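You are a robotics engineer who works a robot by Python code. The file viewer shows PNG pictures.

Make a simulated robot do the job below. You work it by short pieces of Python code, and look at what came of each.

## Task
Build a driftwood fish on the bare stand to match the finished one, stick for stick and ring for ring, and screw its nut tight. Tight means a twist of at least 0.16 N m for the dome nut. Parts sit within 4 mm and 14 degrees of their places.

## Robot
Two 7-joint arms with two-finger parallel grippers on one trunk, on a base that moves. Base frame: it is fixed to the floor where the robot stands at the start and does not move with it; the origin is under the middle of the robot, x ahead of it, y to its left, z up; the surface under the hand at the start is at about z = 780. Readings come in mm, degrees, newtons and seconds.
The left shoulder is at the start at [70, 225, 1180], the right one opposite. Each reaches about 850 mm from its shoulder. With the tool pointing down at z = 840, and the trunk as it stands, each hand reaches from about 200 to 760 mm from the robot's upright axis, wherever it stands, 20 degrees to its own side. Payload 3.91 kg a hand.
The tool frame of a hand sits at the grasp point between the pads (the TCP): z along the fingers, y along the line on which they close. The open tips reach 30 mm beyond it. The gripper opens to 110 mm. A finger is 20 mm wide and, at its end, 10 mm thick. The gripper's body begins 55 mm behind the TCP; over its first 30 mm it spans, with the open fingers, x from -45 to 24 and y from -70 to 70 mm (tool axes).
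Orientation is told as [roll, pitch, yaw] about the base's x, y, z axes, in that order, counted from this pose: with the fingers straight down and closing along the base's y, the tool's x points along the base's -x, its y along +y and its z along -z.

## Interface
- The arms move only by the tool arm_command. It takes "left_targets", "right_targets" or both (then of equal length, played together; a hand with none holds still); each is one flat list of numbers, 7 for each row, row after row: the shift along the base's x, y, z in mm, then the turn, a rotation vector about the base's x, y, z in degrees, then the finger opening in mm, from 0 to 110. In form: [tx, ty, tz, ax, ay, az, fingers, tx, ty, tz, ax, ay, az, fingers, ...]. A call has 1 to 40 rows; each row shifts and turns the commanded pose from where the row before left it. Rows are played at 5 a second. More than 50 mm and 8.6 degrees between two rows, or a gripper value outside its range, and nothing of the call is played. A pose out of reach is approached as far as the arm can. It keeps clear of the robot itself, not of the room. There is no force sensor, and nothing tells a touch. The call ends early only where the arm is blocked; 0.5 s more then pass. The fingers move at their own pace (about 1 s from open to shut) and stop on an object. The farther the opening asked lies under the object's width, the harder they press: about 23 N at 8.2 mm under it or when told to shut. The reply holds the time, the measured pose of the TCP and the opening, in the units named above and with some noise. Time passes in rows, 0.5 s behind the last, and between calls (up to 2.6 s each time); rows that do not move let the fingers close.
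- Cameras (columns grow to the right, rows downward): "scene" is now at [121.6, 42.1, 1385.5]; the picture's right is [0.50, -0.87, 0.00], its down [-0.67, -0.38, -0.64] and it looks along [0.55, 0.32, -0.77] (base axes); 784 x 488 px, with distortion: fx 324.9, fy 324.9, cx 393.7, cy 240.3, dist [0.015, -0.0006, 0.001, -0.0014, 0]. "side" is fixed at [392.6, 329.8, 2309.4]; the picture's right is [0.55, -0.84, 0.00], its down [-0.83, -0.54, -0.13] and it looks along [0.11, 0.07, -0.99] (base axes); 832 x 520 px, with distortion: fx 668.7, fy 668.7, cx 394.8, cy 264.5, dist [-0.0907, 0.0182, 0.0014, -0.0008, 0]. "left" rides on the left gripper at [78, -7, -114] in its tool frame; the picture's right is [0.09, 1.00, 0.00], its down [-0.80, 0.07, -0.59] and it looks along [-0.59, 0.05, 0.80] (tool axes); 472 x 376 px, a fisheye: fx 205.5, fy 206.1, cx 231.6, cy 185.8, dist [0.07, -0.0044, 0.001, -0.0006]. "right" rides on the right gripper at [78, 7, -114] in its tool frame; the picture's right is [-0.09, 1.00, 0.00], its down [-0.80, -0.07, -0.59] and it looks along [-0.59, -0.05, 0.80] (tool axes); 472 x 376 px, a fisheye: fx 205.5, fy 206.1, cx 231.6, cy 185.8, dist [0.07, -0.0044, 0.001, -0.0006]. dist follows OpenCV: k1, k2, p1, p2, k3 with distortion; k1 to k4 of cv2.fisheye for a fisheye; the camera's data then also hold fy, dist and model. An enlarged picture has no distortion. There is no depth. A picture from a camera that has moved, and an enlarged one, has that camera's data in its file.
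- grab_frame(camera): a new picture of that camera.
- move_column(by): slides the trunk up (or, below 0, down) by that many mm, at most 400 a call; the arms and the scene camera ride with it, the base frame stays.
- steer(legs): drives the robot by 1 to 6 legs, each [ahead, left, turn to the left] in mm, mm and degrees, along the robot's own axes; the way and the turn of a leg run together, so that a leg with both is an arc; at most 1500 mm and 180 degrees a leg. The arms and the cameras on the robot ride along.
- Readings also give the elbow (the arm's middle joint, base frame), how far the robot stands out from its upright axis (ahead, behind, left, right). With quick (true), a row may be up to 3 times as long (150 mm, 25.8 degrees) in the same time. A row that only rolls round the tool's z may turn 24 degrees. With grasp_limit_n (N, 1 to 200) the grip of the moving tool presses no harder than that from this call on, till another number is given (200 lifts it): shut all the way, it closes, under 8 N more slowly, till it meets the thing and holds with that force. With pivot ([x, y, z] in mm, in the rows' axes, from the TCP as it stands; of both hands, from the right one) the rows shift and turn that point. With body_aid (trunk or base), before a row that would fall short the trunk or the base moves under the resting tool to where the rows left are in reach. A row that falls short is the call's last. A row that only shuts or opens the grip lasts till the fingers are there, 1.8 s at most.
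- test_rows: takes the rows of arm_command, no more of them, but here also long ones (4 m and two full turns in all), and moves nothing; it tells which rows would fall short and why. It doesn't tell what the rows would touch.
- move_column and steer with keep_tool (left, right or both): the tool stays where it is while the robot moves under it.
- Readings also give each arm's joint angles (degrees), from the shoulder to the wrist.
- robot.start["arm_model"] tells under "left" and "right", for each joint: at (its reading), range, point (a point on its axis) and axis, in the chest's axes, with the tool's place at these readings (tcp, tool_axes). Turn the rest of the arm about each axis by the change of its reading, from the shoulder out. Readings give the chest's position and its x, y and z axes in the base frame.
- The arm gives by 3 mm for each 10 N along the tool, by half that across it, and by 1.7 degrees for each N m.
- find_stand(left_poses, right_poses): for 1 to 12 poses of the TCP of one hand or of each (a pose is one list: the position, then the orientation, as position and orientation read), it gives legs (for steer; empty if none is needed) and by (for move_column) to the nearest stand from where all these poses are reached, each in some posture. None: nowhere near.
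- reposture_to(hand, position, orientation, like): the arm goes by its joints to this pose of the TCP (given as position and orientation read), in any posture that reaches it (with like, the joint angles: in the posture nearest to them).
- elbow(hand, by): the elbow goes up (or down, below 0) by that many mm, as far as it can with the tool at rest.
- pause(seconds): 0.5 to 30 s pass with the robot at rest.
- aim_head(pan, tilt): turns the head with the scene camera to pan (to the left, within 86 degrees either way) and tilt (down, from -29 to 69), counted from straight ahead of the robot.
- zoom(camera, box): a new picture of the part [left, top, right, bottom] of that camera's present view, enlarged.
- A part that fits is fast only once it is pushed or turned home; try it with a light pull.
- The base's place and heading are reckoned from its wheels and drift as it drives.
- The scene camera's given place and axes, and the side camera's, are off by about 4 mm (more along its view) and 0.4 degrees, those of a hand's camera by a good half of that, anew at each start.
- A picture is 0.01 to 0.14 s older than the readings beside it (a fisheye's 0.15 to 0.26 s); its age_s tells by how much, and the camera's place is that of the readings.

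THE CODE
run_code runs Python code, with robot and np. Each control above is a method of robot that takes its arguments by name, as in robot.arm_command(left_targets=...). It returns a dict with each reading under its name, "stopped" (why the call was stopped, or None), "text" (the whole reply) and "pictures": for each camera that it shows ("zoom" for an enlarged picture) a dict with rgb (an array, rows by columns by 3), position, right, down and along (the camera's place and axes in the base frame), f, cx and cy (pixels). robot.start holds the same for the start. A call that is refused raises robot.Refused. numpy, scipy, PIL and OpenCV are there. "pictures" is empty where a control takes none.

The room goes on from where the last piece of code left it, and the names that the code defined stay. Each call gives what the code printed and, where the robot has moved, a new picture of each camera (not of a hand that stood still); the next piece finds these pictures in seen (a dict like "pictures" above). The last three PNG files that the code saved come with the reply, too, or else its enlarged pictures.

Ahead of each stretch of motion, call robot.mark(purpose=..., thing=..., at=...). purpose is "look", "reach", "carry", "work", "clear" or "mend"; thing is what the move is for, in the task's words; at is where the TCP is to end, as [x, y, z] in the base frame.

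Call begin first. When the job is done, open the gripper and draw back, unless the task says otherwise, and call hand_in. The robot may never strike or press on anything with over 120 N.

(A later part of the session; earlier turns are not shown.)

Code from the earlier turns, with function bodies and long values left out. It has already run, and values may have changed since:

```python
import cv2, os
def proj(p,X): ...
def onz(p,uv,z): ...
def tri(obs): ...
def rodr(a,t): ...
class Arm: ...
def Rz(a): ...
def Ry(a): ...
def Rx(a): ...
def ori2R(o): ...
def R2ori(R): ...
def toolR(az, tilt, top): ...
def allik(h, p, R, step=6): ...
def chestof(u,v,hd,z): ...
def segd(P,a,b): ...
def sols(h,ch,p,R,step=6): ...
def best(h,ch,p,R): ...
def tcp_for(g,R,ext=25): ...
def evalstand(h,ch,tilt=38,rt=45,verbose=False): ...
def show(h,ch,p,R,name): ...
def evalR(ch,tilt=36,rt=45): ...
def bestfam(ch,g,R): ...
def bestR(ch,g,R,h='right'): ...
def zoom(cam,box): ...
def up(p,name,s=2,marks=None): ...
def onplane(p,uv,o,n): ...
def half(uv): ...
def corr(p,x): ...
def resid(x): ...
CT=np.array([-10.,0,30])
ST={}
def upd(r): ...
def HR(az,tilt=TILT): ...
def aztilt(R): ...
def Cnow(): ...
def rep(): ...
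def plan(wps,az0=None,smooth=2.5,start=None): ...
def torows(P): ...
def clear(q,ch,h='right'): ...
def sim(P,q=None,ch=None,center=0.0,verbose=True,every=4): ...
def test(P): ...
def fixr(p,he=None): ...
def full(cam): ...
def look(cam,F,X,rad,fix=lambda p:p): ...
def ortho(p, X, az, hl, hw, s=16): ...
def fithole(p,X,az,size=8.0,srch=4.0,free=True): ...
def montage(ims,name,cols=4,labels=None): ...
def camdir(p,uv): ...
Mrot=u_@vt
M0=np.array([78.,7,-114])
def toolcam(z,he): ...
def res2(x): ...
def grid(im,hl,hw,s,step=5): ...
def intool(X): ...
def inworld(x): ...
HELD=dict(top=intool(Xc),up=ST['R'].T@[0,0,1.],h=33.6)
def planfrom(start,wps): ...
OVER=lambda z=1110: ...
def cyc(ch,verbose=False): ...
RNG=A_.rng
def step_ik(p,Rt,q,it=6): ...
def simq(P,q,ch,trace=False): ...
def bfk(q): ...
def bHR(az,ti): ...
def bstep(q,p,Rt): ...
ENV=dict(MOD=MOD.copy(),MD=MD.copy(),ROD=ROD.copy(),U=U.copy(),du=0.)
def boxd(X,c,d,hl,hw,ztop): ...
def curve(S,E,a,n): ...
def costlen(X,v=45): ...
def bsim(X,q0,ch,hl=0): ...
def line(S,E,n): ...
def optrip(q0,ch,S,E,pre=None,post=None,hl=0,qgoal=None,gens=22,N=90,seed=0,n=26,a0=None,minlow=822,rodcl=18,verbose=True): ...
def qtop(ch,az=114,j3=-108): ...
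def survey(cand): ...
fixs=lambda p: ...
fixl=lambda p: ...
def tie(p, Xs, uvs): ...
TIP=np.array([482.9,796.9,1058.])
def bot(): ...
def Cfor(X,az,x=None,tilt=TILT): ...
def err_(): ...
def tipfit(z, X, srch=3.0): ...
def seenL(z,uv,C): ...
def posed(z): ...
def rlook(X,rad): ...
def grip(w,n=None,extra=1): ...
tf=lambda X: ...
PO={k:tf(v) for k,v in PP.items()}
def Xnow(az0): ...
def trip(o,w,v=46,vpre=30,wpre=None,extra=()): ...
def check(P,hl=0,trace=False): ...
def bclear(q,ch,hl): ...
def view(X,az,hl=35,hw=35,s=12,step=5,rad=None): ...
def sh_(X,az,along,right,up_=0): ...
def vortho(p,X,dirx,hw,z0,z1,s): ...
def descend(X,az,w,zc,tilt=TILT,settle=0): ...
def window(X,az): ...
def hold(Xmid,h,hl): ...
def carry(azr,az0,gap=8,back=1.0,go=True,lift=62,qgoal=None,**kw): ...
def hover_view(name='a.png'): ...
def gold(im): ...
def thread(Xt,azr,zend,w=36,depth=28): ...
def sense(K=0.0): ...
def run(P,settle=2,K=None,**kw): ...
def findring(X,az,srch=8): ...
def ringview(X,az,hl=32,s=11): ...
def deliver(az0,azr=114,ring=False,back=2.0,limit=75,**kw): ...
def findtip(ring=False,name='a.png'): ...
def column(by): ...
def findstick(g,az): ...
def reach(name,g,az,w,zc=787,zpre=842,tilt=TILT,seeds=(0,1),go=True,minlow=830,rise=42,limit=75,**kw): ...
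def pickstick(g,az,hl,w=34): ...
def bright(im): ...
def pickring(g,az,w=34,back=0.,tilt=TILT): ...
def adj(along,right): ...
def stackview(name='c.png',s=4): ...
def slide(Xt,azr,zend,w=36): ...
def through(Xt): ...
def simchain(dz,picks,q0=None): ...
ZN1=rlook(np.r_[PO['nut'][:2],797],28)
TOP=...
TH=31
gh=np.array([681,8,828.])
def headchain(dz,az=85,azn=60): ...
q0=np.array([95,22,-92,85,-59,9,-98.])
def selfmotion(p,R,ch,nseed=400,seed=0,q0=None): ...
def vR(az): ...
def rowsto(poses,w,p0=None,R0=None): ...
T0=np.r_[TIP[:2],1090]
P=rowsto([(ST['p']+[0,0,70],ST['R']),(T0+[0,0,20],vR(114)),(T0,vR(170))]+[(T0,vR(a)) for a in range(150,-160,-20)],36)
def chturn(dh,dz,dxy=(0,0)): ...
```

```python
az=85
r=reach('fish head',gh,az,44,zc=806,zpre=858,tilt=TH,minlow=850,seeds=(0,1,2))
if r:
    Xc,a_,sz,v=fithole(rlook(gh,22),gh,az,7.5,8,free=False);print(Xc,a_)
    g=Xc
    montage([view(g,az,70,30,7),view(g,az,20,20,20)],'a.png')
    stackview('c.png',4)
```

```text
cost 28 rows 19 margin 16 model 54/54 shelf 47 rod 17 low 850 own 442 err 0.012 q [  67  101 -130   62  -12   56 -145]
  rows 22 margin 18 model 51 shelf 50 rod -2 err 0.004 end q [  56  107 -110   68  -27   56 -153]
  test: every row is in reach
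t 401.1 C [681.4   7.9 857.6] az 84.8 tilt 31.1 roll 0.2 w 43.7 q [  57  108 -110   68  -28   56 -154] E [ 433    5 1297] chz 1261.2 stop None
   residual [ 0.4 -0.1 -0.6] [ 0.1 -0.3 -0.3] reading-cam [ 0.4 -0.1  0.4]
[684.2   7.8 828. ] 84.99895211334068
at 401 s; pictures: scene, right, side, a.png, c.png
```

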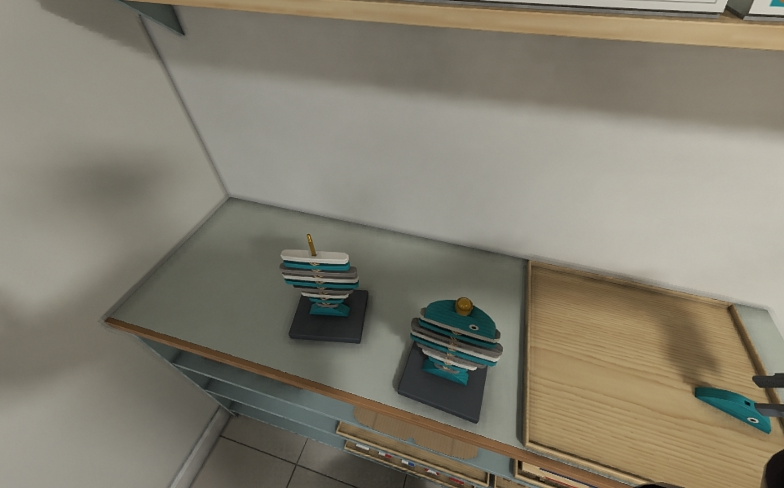

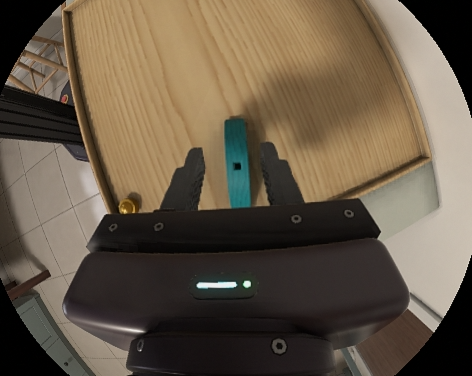

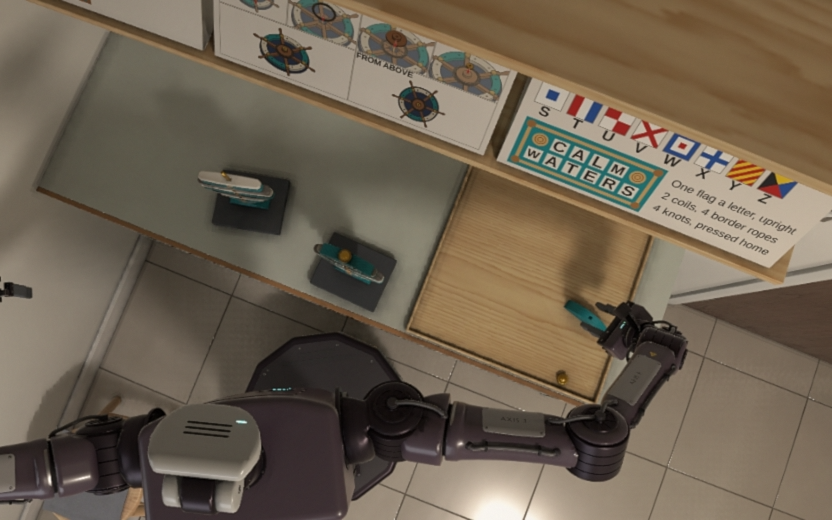

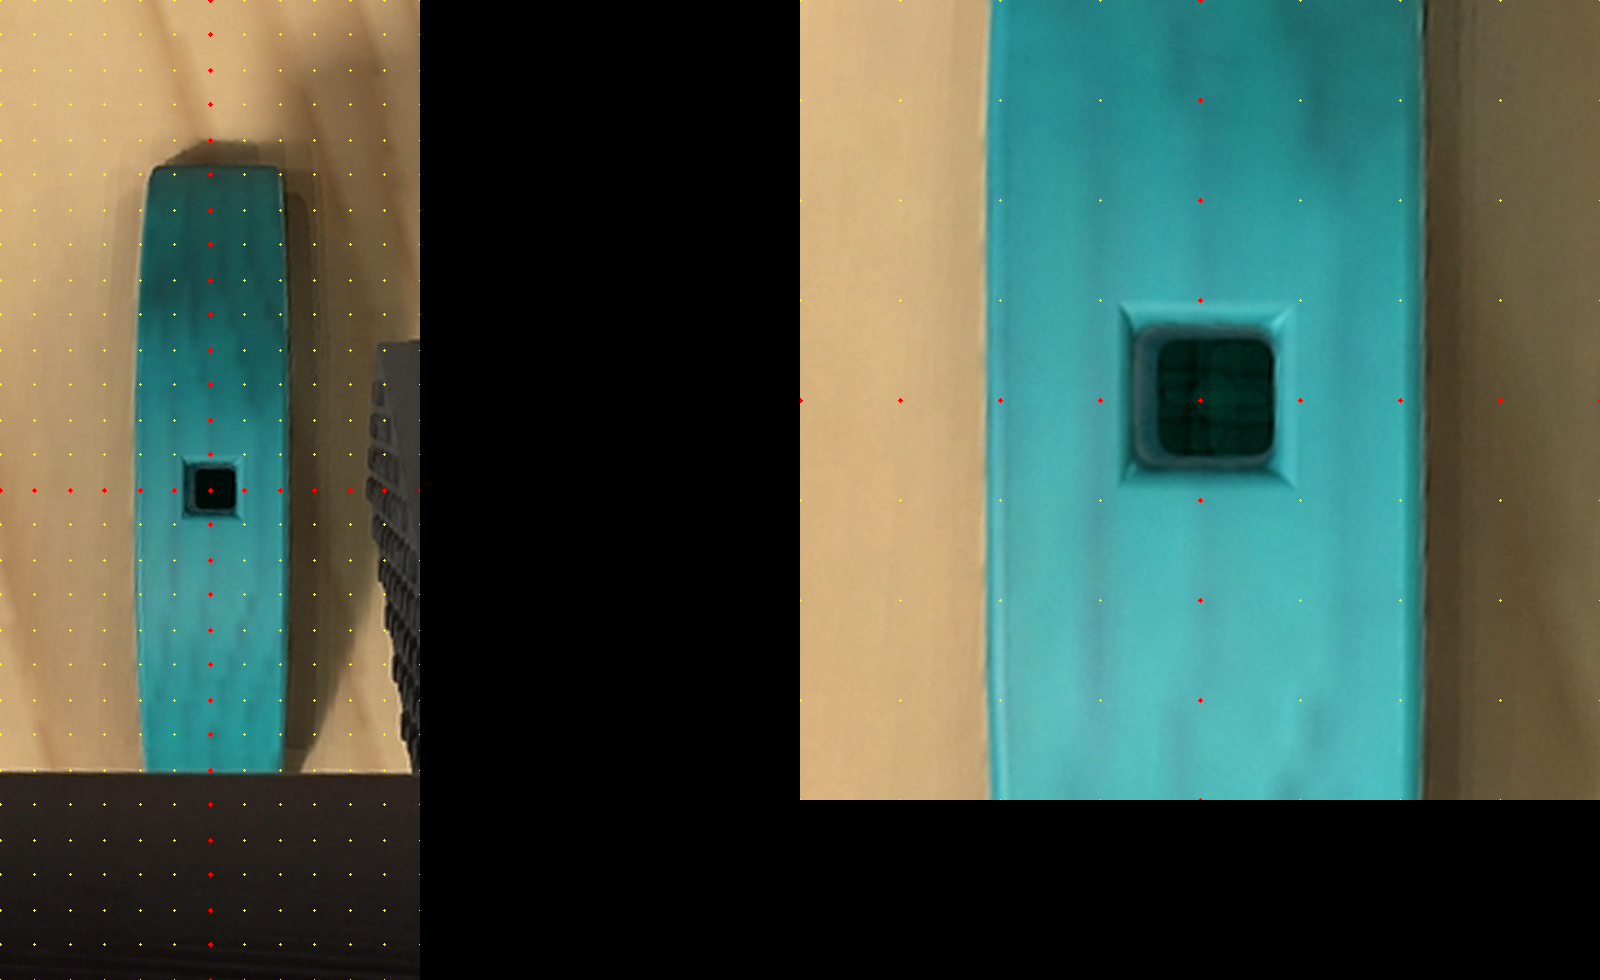

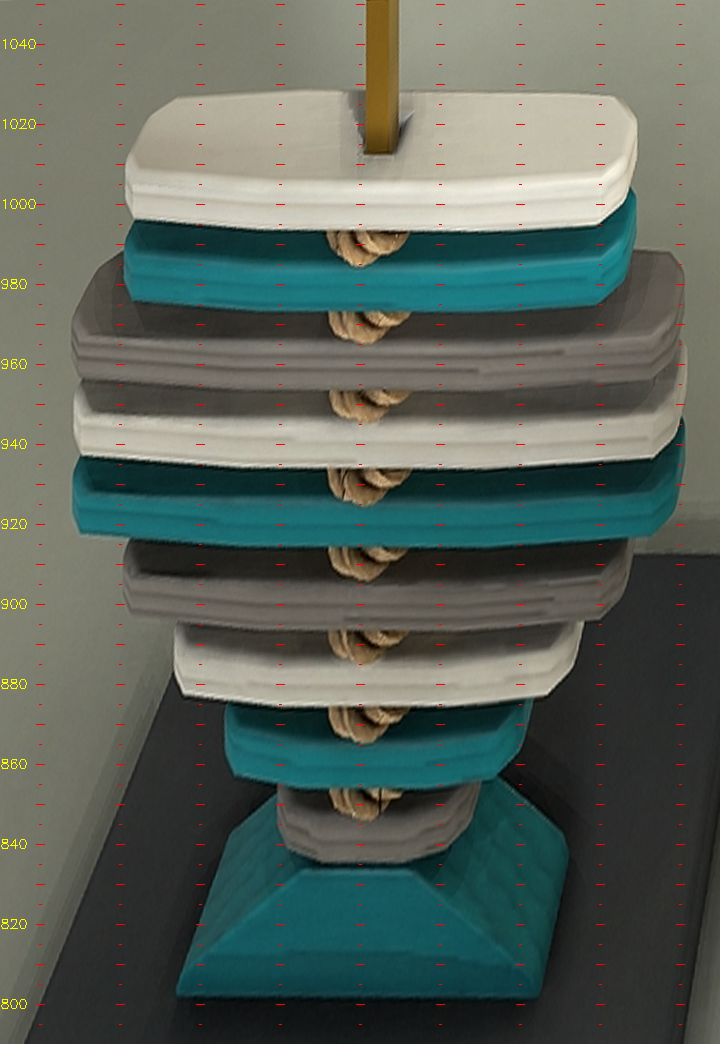

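```python
ZN2=rlook(np.r_[PO['nut'][:2],797],30)
g=sh_(g,az,0.3,0.35);az=84.8
P=plan([(np.r_[g[:2],838],az,TH,36,20),(np.r_[g[:2],812],az,TH,36,15),(np.r_[g[:2],806],az,TH,36,7)],az0=az,smooth=2);check(P);run(P,settle=0)
grip(0,12,extra=1)
Xtop=np.r_[Cnow()[:2],828];zz=rlook(Xtop,14)
A=grid(bright(ortho(zz,Xtop,az,14,14,25)),14,14,25,2);B=grid(bright(ortho(zz,np.r_[Xtop[:2],786],az,14,14,25)),14,14,25,2)
montage([A,B],'a.png');up(ZN2,'b.png',2)
print(Cnow(),zz['position']-Xtop)
```

```text
rows 6 margin 17 model 333 shelf 217 rod 572 err 0.001 end q [  68  100 -130   62  -14   56 -146]
t 402.6 C [684.8   8.3 805.9] az 84.9 tilt 31.0 roll -0.0 w 38.5 q [  68  100 -131   60  -12   57 -145] E [ 456   16 1264] chz 1261.2 stop None
   residual [ 1.4  1.  -0.6] [-0.1  0.1  0.4] reading-cam [ 0.1 -0.3  1.1]
t 404.2 C [684.9   8.4 805.9] az 84.9 tilt 31.0 roll -0.1 w 22.0 q [  68  100 -130   60  -12   57 -145] E [ 460   17 1262] chz 1261.2 stop None
   residual [ 0.8  0.7 -0. ]
[684.9   8.4 805.9] [  6.8  -1.  147. ]
at 404 s; pictures: scene, right, side, a.png, b.png
```

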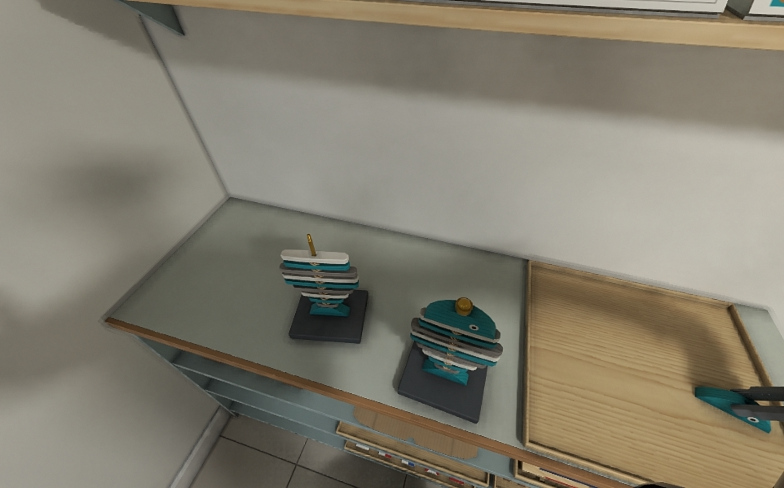

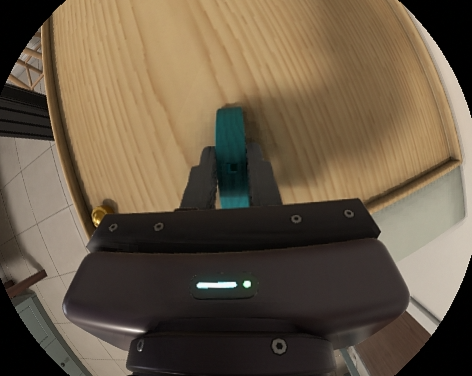

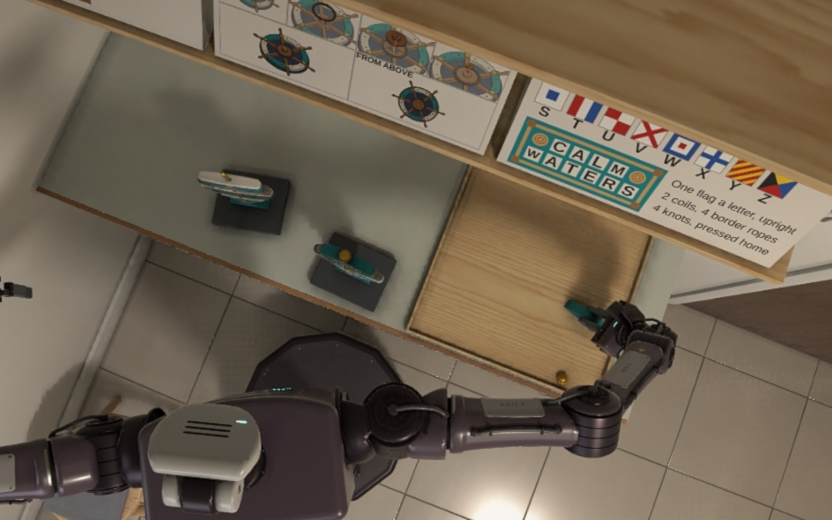

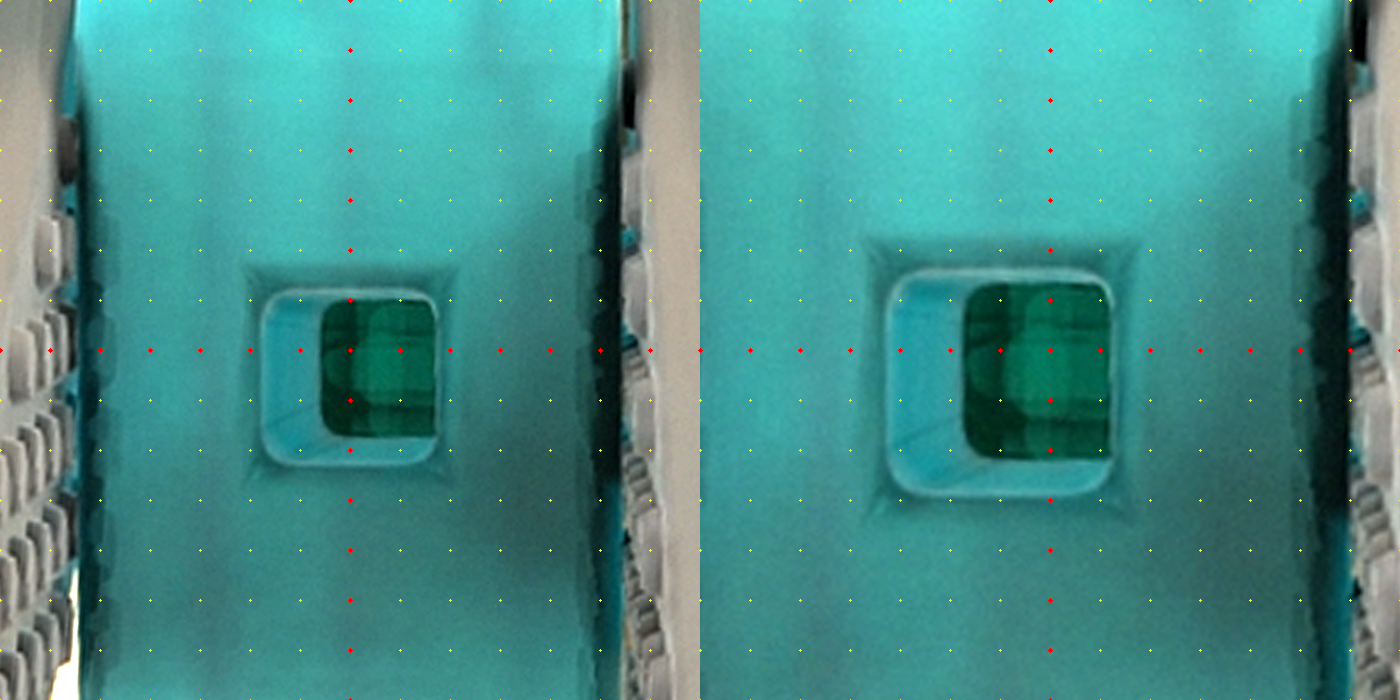

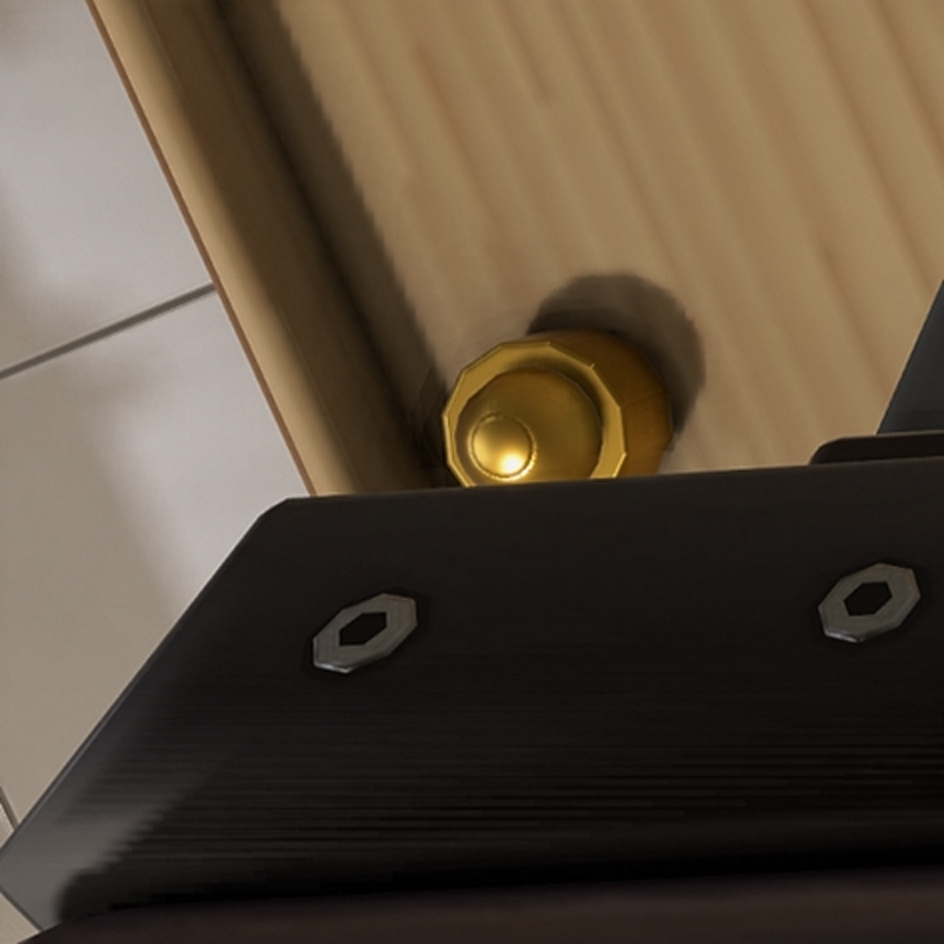

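```python
hold(sh_(np.r_[Cnow()[:2],807],az,-1.0,0),42,55)
ENV['stack']=None
X0=np.array([483.9,796.0,1058])
Xn=Xnow(az);H=Cfor(sh_(X0,114,0,0.6,7),114,tilt=TH)
o=min((optrip(ST['q'],ST['ch'],Xn+[0,0,62,0,0],np.r_[H+[0,0,16],114,TH],pre=Xn,post=np.r_[H[:2],1027,114,TH],hl=55,minlow=852,gens=26,seed=s_,rodcl=32,verbose=False) for s_ in (0,1,2)),key=lambda o:o['cost']);print(o['txt'])
P=trip(o,0,vpre=26,extra=[(H,114,TH,0,10)]);check(P,55,trace=True);t_=test(P)
# clearance of the head itself to the model, the rod and the stack
def headclear(P):
    pts=np.array([[a,b,c] for a in(-55,-28,0,28,55) for b in(-11,11) for c in(0,)]);out=[]
    ex=ST['R'].T@Rz(az)[:,0];ey=ST['R'].T@Rz(az)[:,1];loc=bot()+pts[:,:1]*ex+pts[:,1:2]*ey
    for p,R,w in P:
        X=(p+loc@R.T)[None]
        m=np.min([boxd(X,ENV['MOD'],ENV['MD'],a,b,z) for a,b,z in[(80,12,972),(67,12,1012),(45,12,1040),(14,14,1072)]]);rd=boxd(X,ENV['ROD'],ENV['MD'],3,3,1059).min();st=boxd(X,ENV['ROD'],Rz(114)[:,0],78,12,1007).min()
        out.append((X[0].mean(0).round().astype(int).tolist(),int(m),int(rd),int(st)))
    return out
for r_ in headclear(P):print(r_)
```

```text
cost 30 rows 20 margin 17 model 54/54 shelf 38 rod 31 low 853 own 430 err 0.011 q [ 94  22 -92  83 -60  10 -98]
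     [685   8 806  85  31] [  67  100 -129   62  -13   56 -145] model 333 shelf 242 rod 616
     [685   8 829  85  31] [  61  103 -118   64  -21   56 -150] model 339 shelf 233 rod 621
     [687  34 866  82  32] [  58  110 -107   73  -29   52 -150] model 350 shelf 211 rod 629
     [693 120 871  75  36] [  67  114 -108   89  -27   39 -137] model 315 shelf 216 rod 635
     [692 211 876  74  39] [  72  113 -109  100  -25   28 -129] model 249 shelf 202 rod 564
     [681 300 888  78  40] [  74  108 -106  108  -27   21 -125] model 184 shelf 197 rod 476
     [662 384 914  84  40] [  76  101 -101  113  -33   14 -120] model 125 shelf 172 rod 389
     [639 463 951  88  39] [  81   92  -95  118  -41    9 -112] model 79 shelf 132 rod 306
     [613 537 997  90  38] [  86   80  -90  119  -50    4 -100] model 57 shelf 88 rod 228
     [ 583  608 1044   92   36] [ 92  66 -87 117 -58   2 -88] model 65 shelf 52 rod 152
     [ 550  680 1085   95   34] [ 97  49 -85 108 -64   3 -82] model 103 shelf 37 rod 76
     [ 509  755 1103  105   32] [100  32 -86  94 -66   9 -87] model 158 shelf 38 rod 29
     [ 485  796 1094  114   31] [100  21 -88  83 -66  14 -96] model 187 shelf 38 rod 25
     [ 484  797 1085  114   31] [100  21 -89  83 -65  13 -96] model 184 shelf 38 rod 17
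  rows 26 margin 17 model 53 shelf 37 rod 17 err 0.003 end q [100  21 -89  83 -65  13 -96]
  test: every row is in reach
([685, 7, 786], 406, 756, 680)
([685, 7, 792], 406, 756, 680)
([685, 7, 809], 406, 756, 680)
([685, 11, 832], 403, 752, 676)
([687, 34, 846], 384, 731, 656)
([690, 75, 850], 352, 694, 618)
([693, 121, 851], 317, 652, 577)
([694, 167, 853], 284, 610, 535)
([692, 213, 856], 251, 567, 492)
([688, 258, 860], 220, 523, 448)
([682, 302, 868], 191, 479, 404)
([673, 345, 879], 168, 435, 360)
([663, 387, 894], 150, 392, 317)
([651, 427, 911], 135, 350, 275)
([639, 465, 932], 121, 310, 235)
([626, 502, 954], 110, 270, 195)
([613, 538, 977], 103, 232, 157)
([598, 573, 1000], 94, 194, 119)
([583, 609, 1024], 87, 156, 84)
([567, 644, 1046], 82, 117, 60)
([550, 680, 1065], 93, 77, 61)
([530, 718, 1078], 116, 40, 71)
([509, 754, 1083], 144, 25, 75)
([493, 782, 1081], 167, 23, 73)
([485, 795, 1074], 176, 15, 66)
([484, 796, 1067], 175, 10, 60)
([484, 796, 1065], 174, 8, 57)
at 404 s; pictures: scene, side
```

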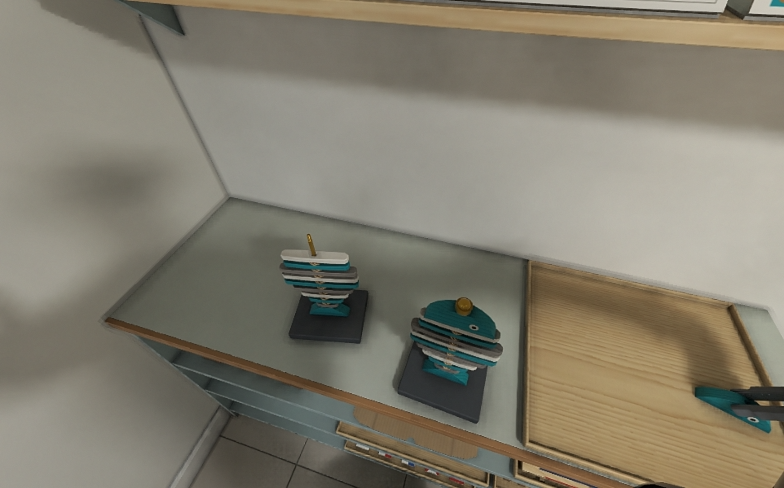

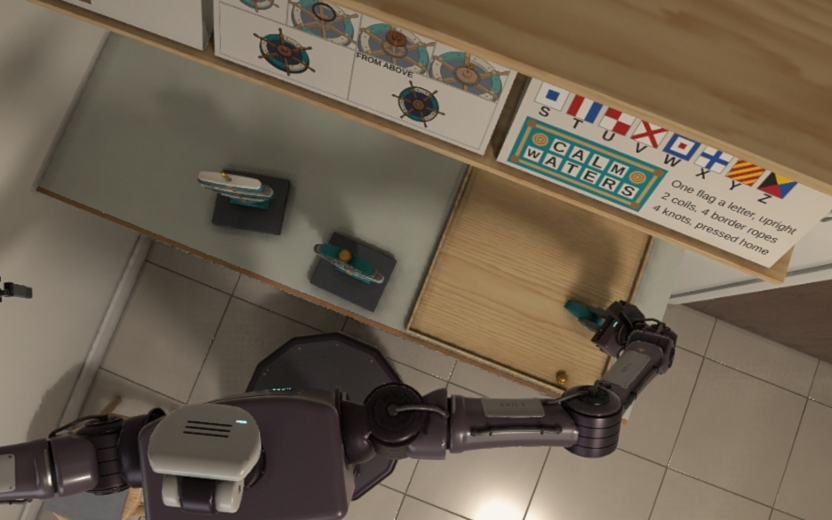

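```python
robot.mark(purpose='carry',thing='fish head onto the rod',at=list(Cfor(np.r_[X0[:2],TOP],114,tilt=TH)-HR(114,TH)@CT))
run(P,settle=2);err_()
def headview():
    az=aztilt(ST['R'])[0];tp=inworld(HELD['top']);bt=inworld(bot());zz=rlook(tp,12)
    A=grid(bright(ortho(zz,tp,az,8,8,32)),8,8,32,2);B=grid(bright(ortho(zz,bt,az,8,8,32)),8,8,32,2);C=grid(bright(ortho(zz,X0,az,8,8,32)),8,8,32,1);cv2.circle(C,(256,256),int(1.9*32),(0,255,0),1)
    montage([A,B,C],'a.png');return zz
zz=headview()
up(look('scene',full('scene'),np.r_[TIP[:2],1065],60,fixs),'b.png',1)
```

```text
t 410.7 C [ 484.   796.6 1084.9] az 113.9 tilt 30.9 roll -0.2 w 22.0 q [ 97  23 -85  84 -68  11 -97] E [ 571  377 1300] chz 1261.2 stop None
   residual [-0.1 -0.8  0.1] [-0.3  0.2 -0.2] reading-cam [ 1.3 -1.2  0.6]
   hole bottom - tip: along -1.76 left -0.79 up 7.07  lean [0.1, 0.1]
at 411 s; pictures: scene, right, side, a.png, b.png
```

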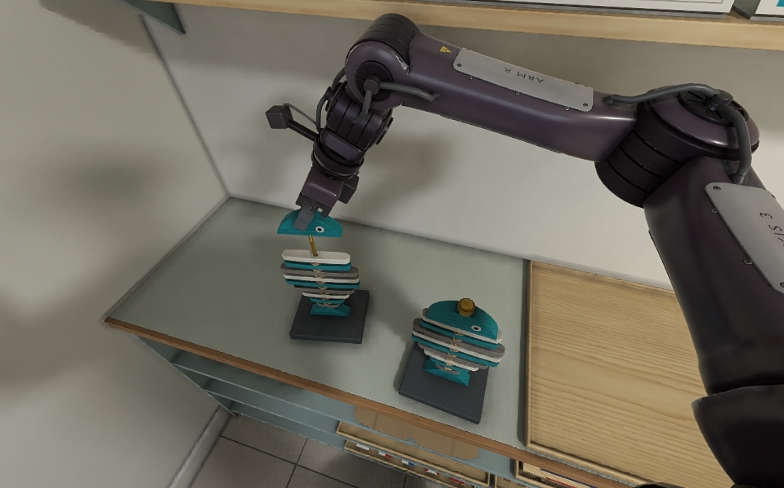

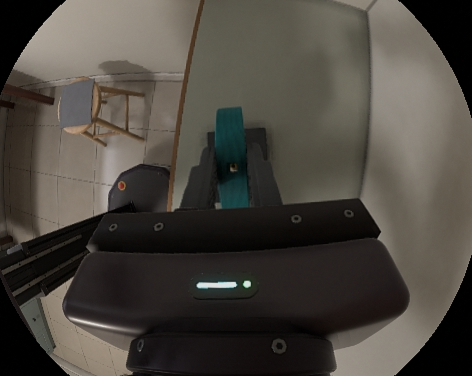

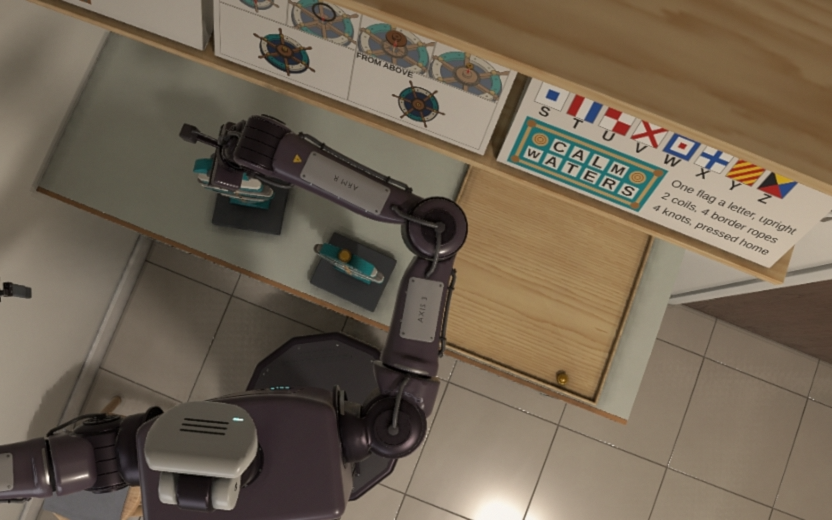

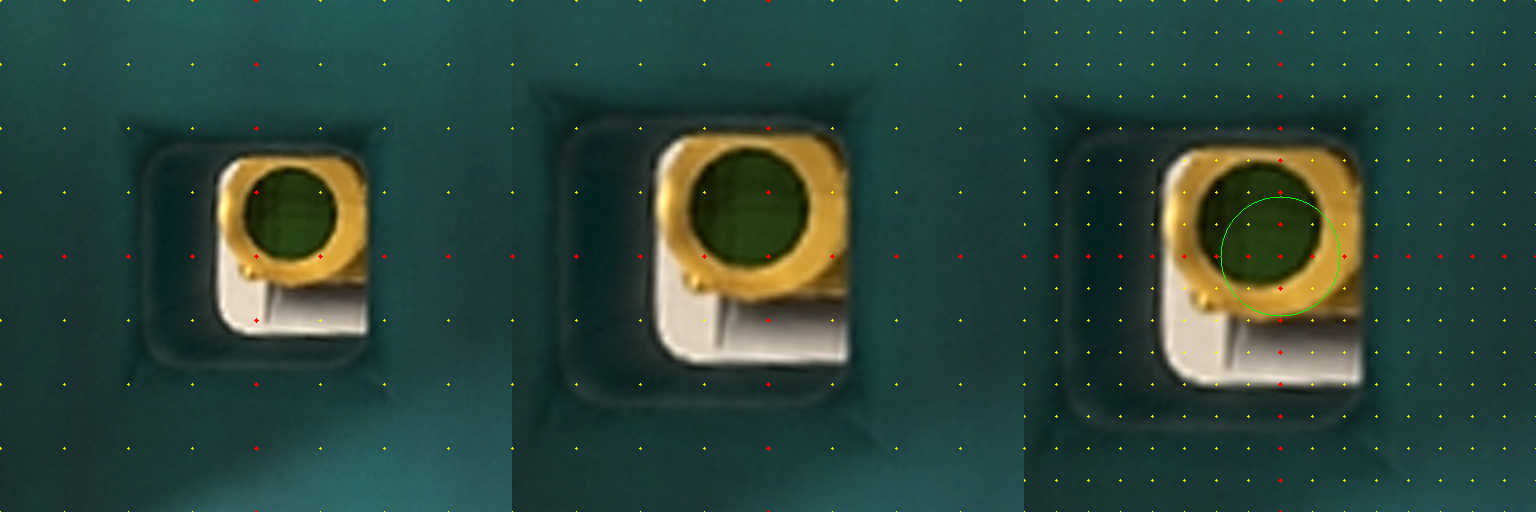

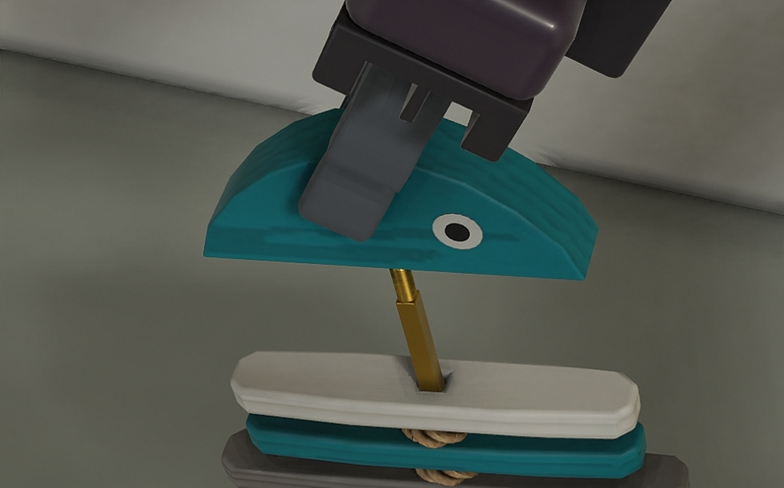

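```python
Xt=sh_(X0,114,0.95,-0.66);X0=Xt
f=lambda dz:Cfor(Xt+[0,0,dz],114,tilt=TH)
P=plan([(f(4.0),114,TH,0,2.5),(f(-4),114,TH,0,4),(f(-26),114,TH,0,6)],az0=114,smooth=1.5);run(P,settle=0,K=0)
zz=headview()
ok,z=through(Xt)
if ST['res'][2]<2.5:
    P=plan([(f(-44),114,TH,0,9),(f(TOP+0.6-1058),114,TH,0,5)],az0=114,smooth=1.5);run(P,settle=0,K=0.2)
    up(look('scene',full('scene'),np.r_[TIP[:2],1030],70,fixs),'b.png',1)
    up(rlook(Xt,14),'c.png',1)
```

```text
t 412.7 C [ 482.5  797.5 1051.9] az 114.0 tilt 31.0 roll -0.0 w 22.0 q [ 94  23 -86  85 -65   9 -98] E [ 572  380 1284] chz 1261.2 stop None
   residual [ 0.6 -0.3  0. ] [-0.2  0.2 -0.1] reading-cam [ 0.2 -0.6  0.2]
   gold at tip 0.53, z residual 0.0, width 22.0
t 414.0 C [ 482.4  797.6 1026.5] az 114.0 tilt 31.0 roll 0.0 w 22.0 q [ 92  24 -87  86 -63   7 -99] E [ 575  375 1269] chz 1261.2 stop None
   residual [-0.7  0.4  0.2] [0.2 0.  0.2] reading-cam [ 0.3 -1.  -0.6]
at 414 s; pictures: scene, right, side, a.png, b.png, c.png
```

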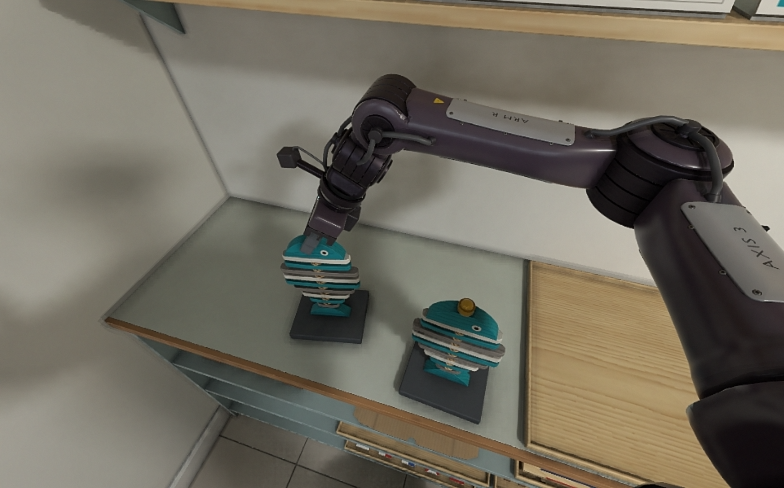

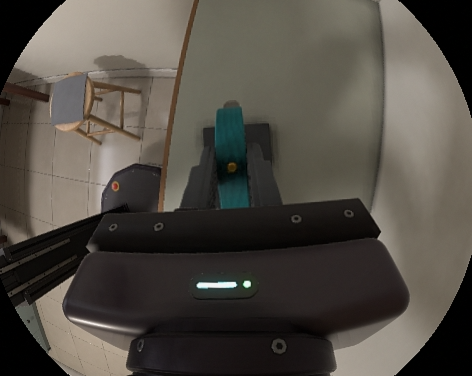

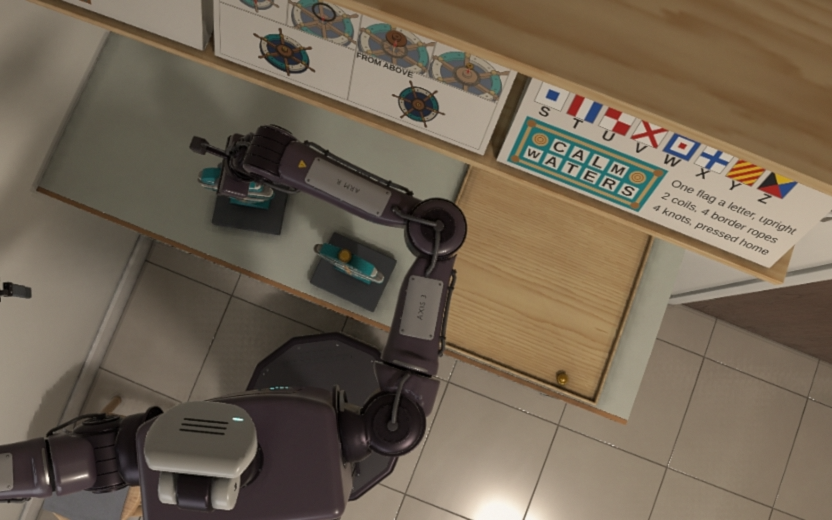

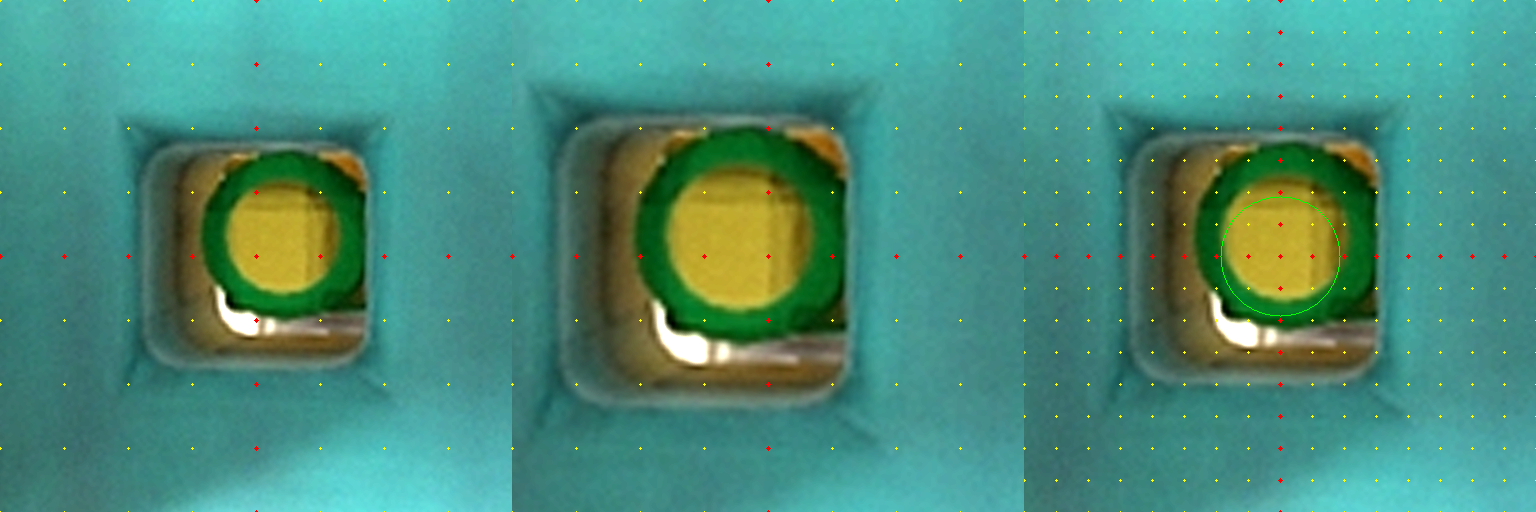

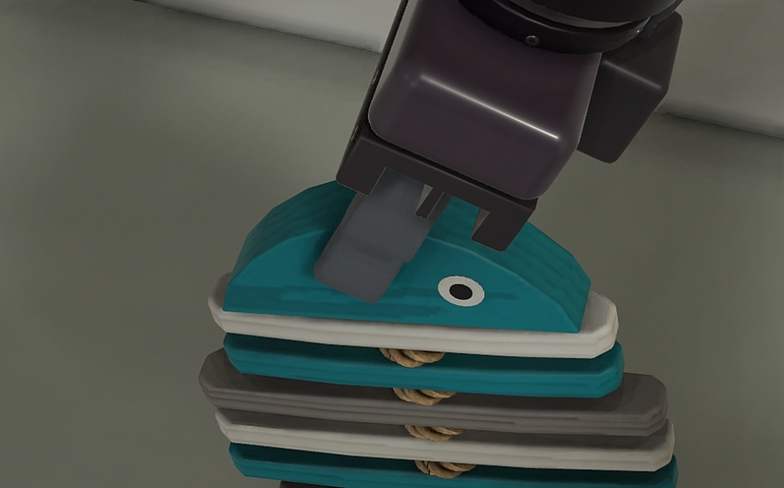

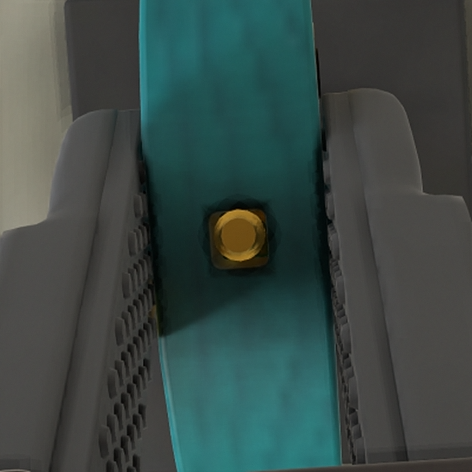

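```python
def nutviews(Z,X,az,zs=(786,800),h=32,s=12,r=12.5):
    out=[]
    for z in zs:
        A=grid(bright(ortho(Z,np.r_[X[:2],z],az,h,h,s)),h,h,s,5);cv2.circle(A,(h*s,h*s),int(r*s),(0,255,0),1);out.append(A)
    return out
gn=np.array([541,-21,786.])
montage(nutviews(ZN2,gn,12),'a.png');montage(nutviews(ZN1,gn,12),'b.png')
print(ZN1['position'],ZN2['position'])
Zm=fixs(look('scene',full('scene'),np.r_[PO['modnut'][:2],1060],24,fixs))
dirv=np.r_[PO['modnut'][:2]-Zm['position'][:2],0];dirv/=np.linalg.norm(dirv);rt=np.array([dirv[1],-dirv[0],0])
montage([vortho(Zm,PO['modnut'],rt,24,1030,1090,12),Zm['rgb']],'c.png');print(Zm['position'])
```

```text
[ 817.6   92.3 1007.7] [ 687.5    6.7 1026.7]
[ 208.7  476.2 1466.6]
at 414 s; pictures: a.png, b.png, c.png
```

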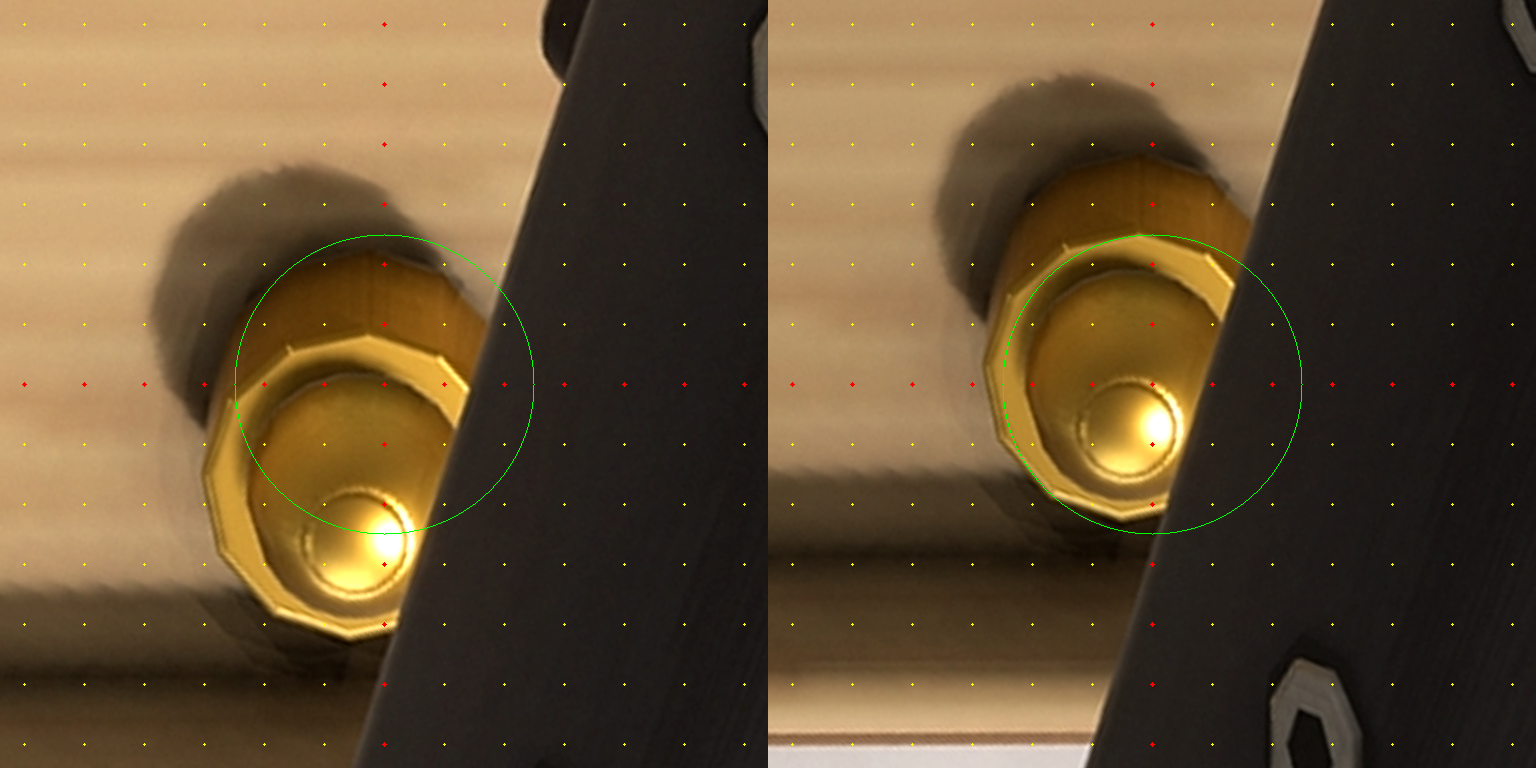

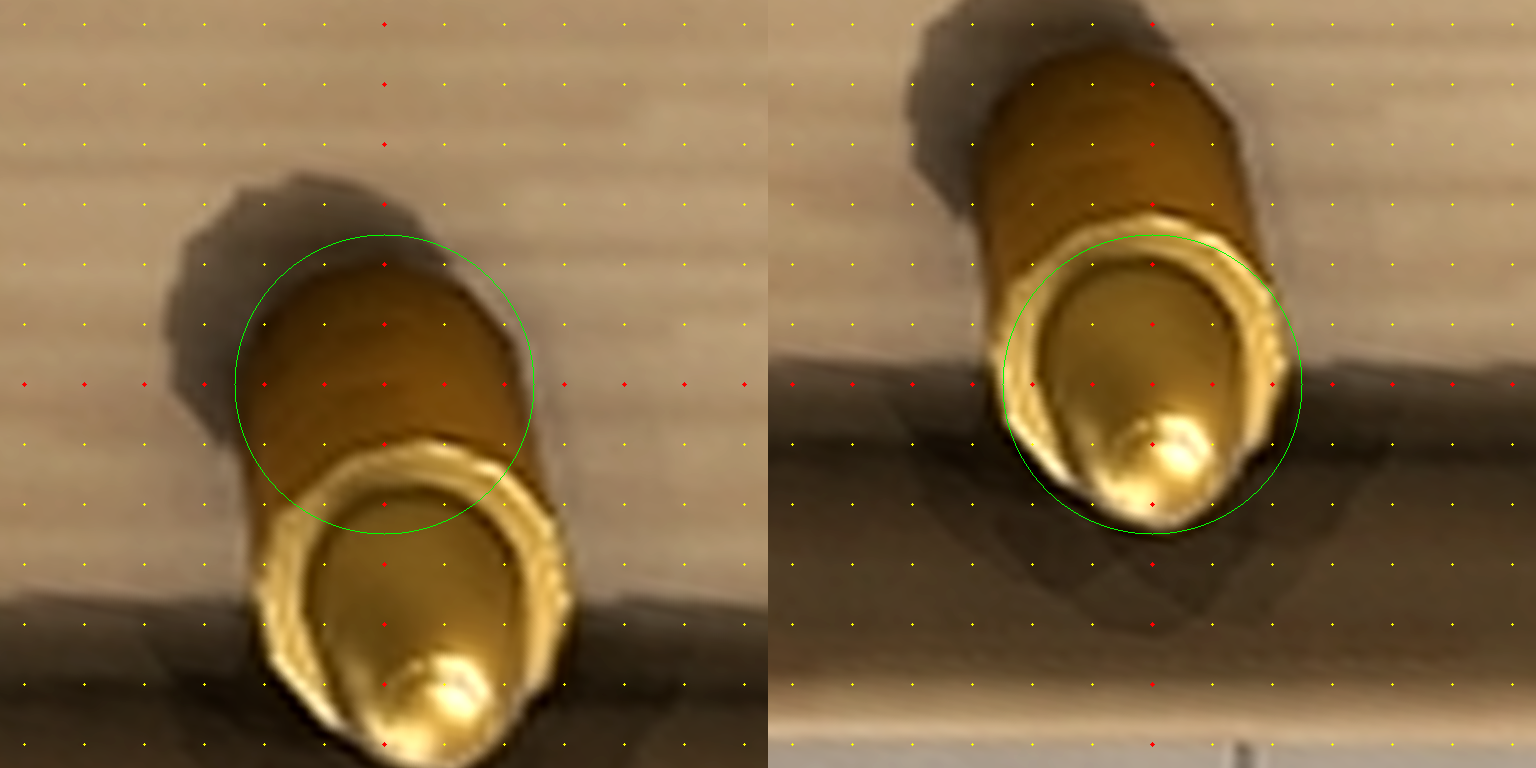

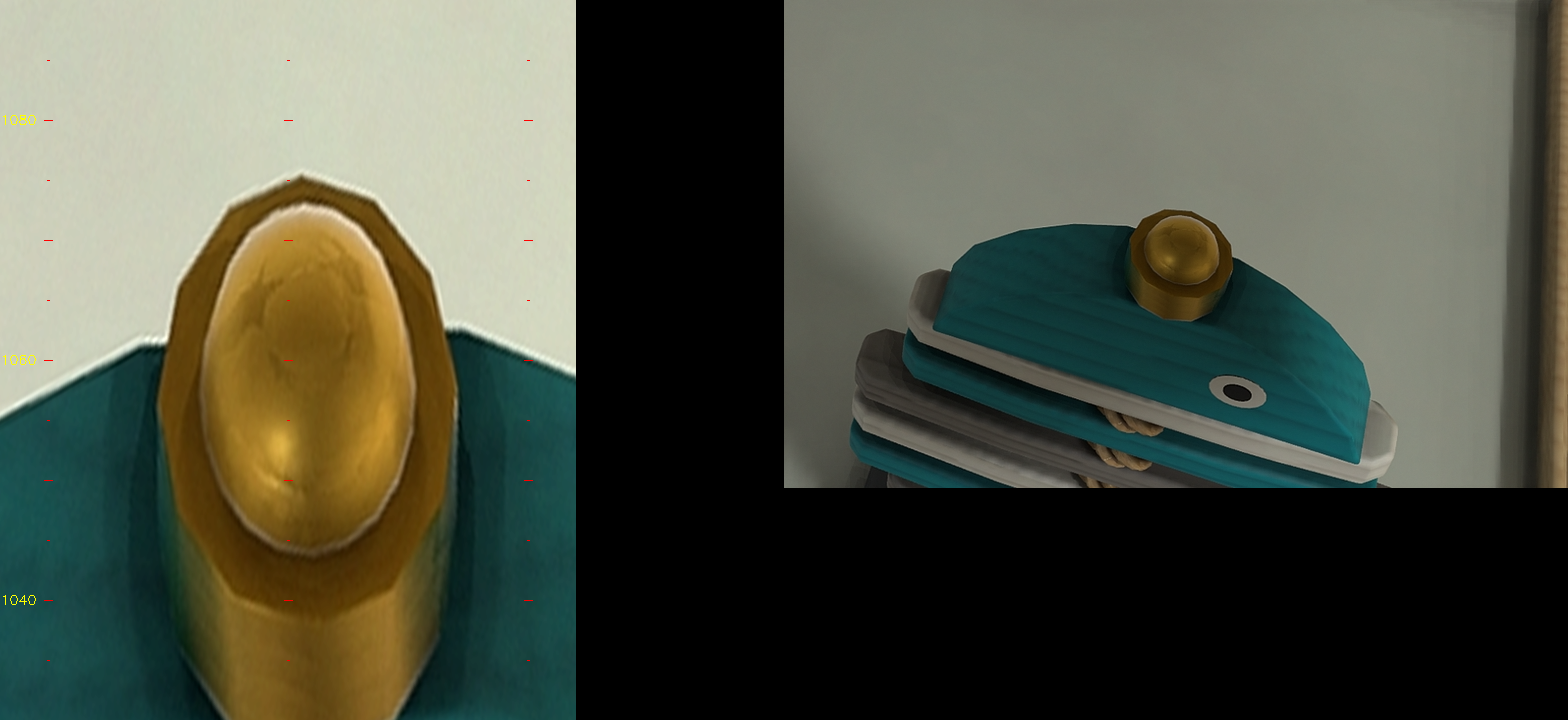

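```python
print(M0,Mrot,CT)
gn=sh_(np.array([541,-21,786.]),12,-1.2,-1.5);azn=25
Cv=lambda X,az:np.array(X,float)-10*Rz(az)[:,0]
TOP=1048;ENV['stack']=(TOP,55)
Xn=Xnow(114);S=np.r_[sh_(Xn[:3],114,-22,0,44),114,TH]
Cn=Cv(gn,azn)
o=min((optrip(ST['q'],ST['ch'],S,[*Cn[:2],846,azn,0],pre=Xn,post=[*Cn[:2],788,azn,0],minlow=836,gens=26,seed=s_,verbose=False,rodcl=14) for s_ in (0,1,2)),key=lambda o:o['cost']);print(o['txt'])
wc0=ST['wc'];ST['wc']=36;P=trip(o,36);ST['wc']=wc0;check(P,trace=True);t_=test(P)
```

```text
[  78.    7. -114.] [[-0.1  1.   0. ]
 [-0.8 -0.1 -0.6]
 [-0.6 -0.1  0.8]] [-10.   0.  30.]
cost 30 rows 20 margin 16 model 54/54 shelf 34 rod 13 low 838 own 437 err 0.013 q [  70  123 -123   98  -39    5 -100]
     [ 482  798 1027  114   31] [  92   23  -88   84  -62    7 -100] model 163 shelf 57 rod -3
     [ 488  785 1050  114   31] [ 94  25 -86  87 -65   8 -99] model 168 shelf 42 rod 6
     [ 521  729 1056  106   30] [ 93  37 -84  97 -67   6 -92] model 135 shelf 35 rod 15
     [ 565  652 1033   93   29] [ 91  52 -84 109 -67   0 -85] model 84 shelf 44 rod 86
     [ 601  572 1005   81   27] [ 88  65 -85 116 -66  -4 -80] model 52 shelf 60 rod 169
     [620 489 972  69  23] [ 85  78 -87 122 -66  -8 -76] model 56 shelf 86 rod 248
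     [616 406 932  58  18] [ 81  89 -91 126 -65 -11 -74] model 57 shelf 120 rod 318
     [605 322 894  50  13] [ 77 100 -96 127 -60 -13 -76] model 90 shelf 157 rod 385
     [596 236 864  42  10] [  73  110 -101  124  -54  -11  -82] model 158 shelf 191 rod 464
     [584 147 846  34   7] [  70  119 -106  118  -50   -7  -88] model 237 shelf 218 rod 545
     [562  58 841  29   3] [  68  126 -109  112  -48    0  -95] model 317 shelf 239 rod 602
     [535 -14 845  25   0] [  66  130 -111  105  -47    6 -101] model 374 shelf 255 rod 607
  rows 23 margin 16 model 51 shelf 35 rod -3 err 0.002 end q [  65  130 -111  104  -47    6 -101]
  test: every row is in reach
at 414 s; pictures: scene, side
```

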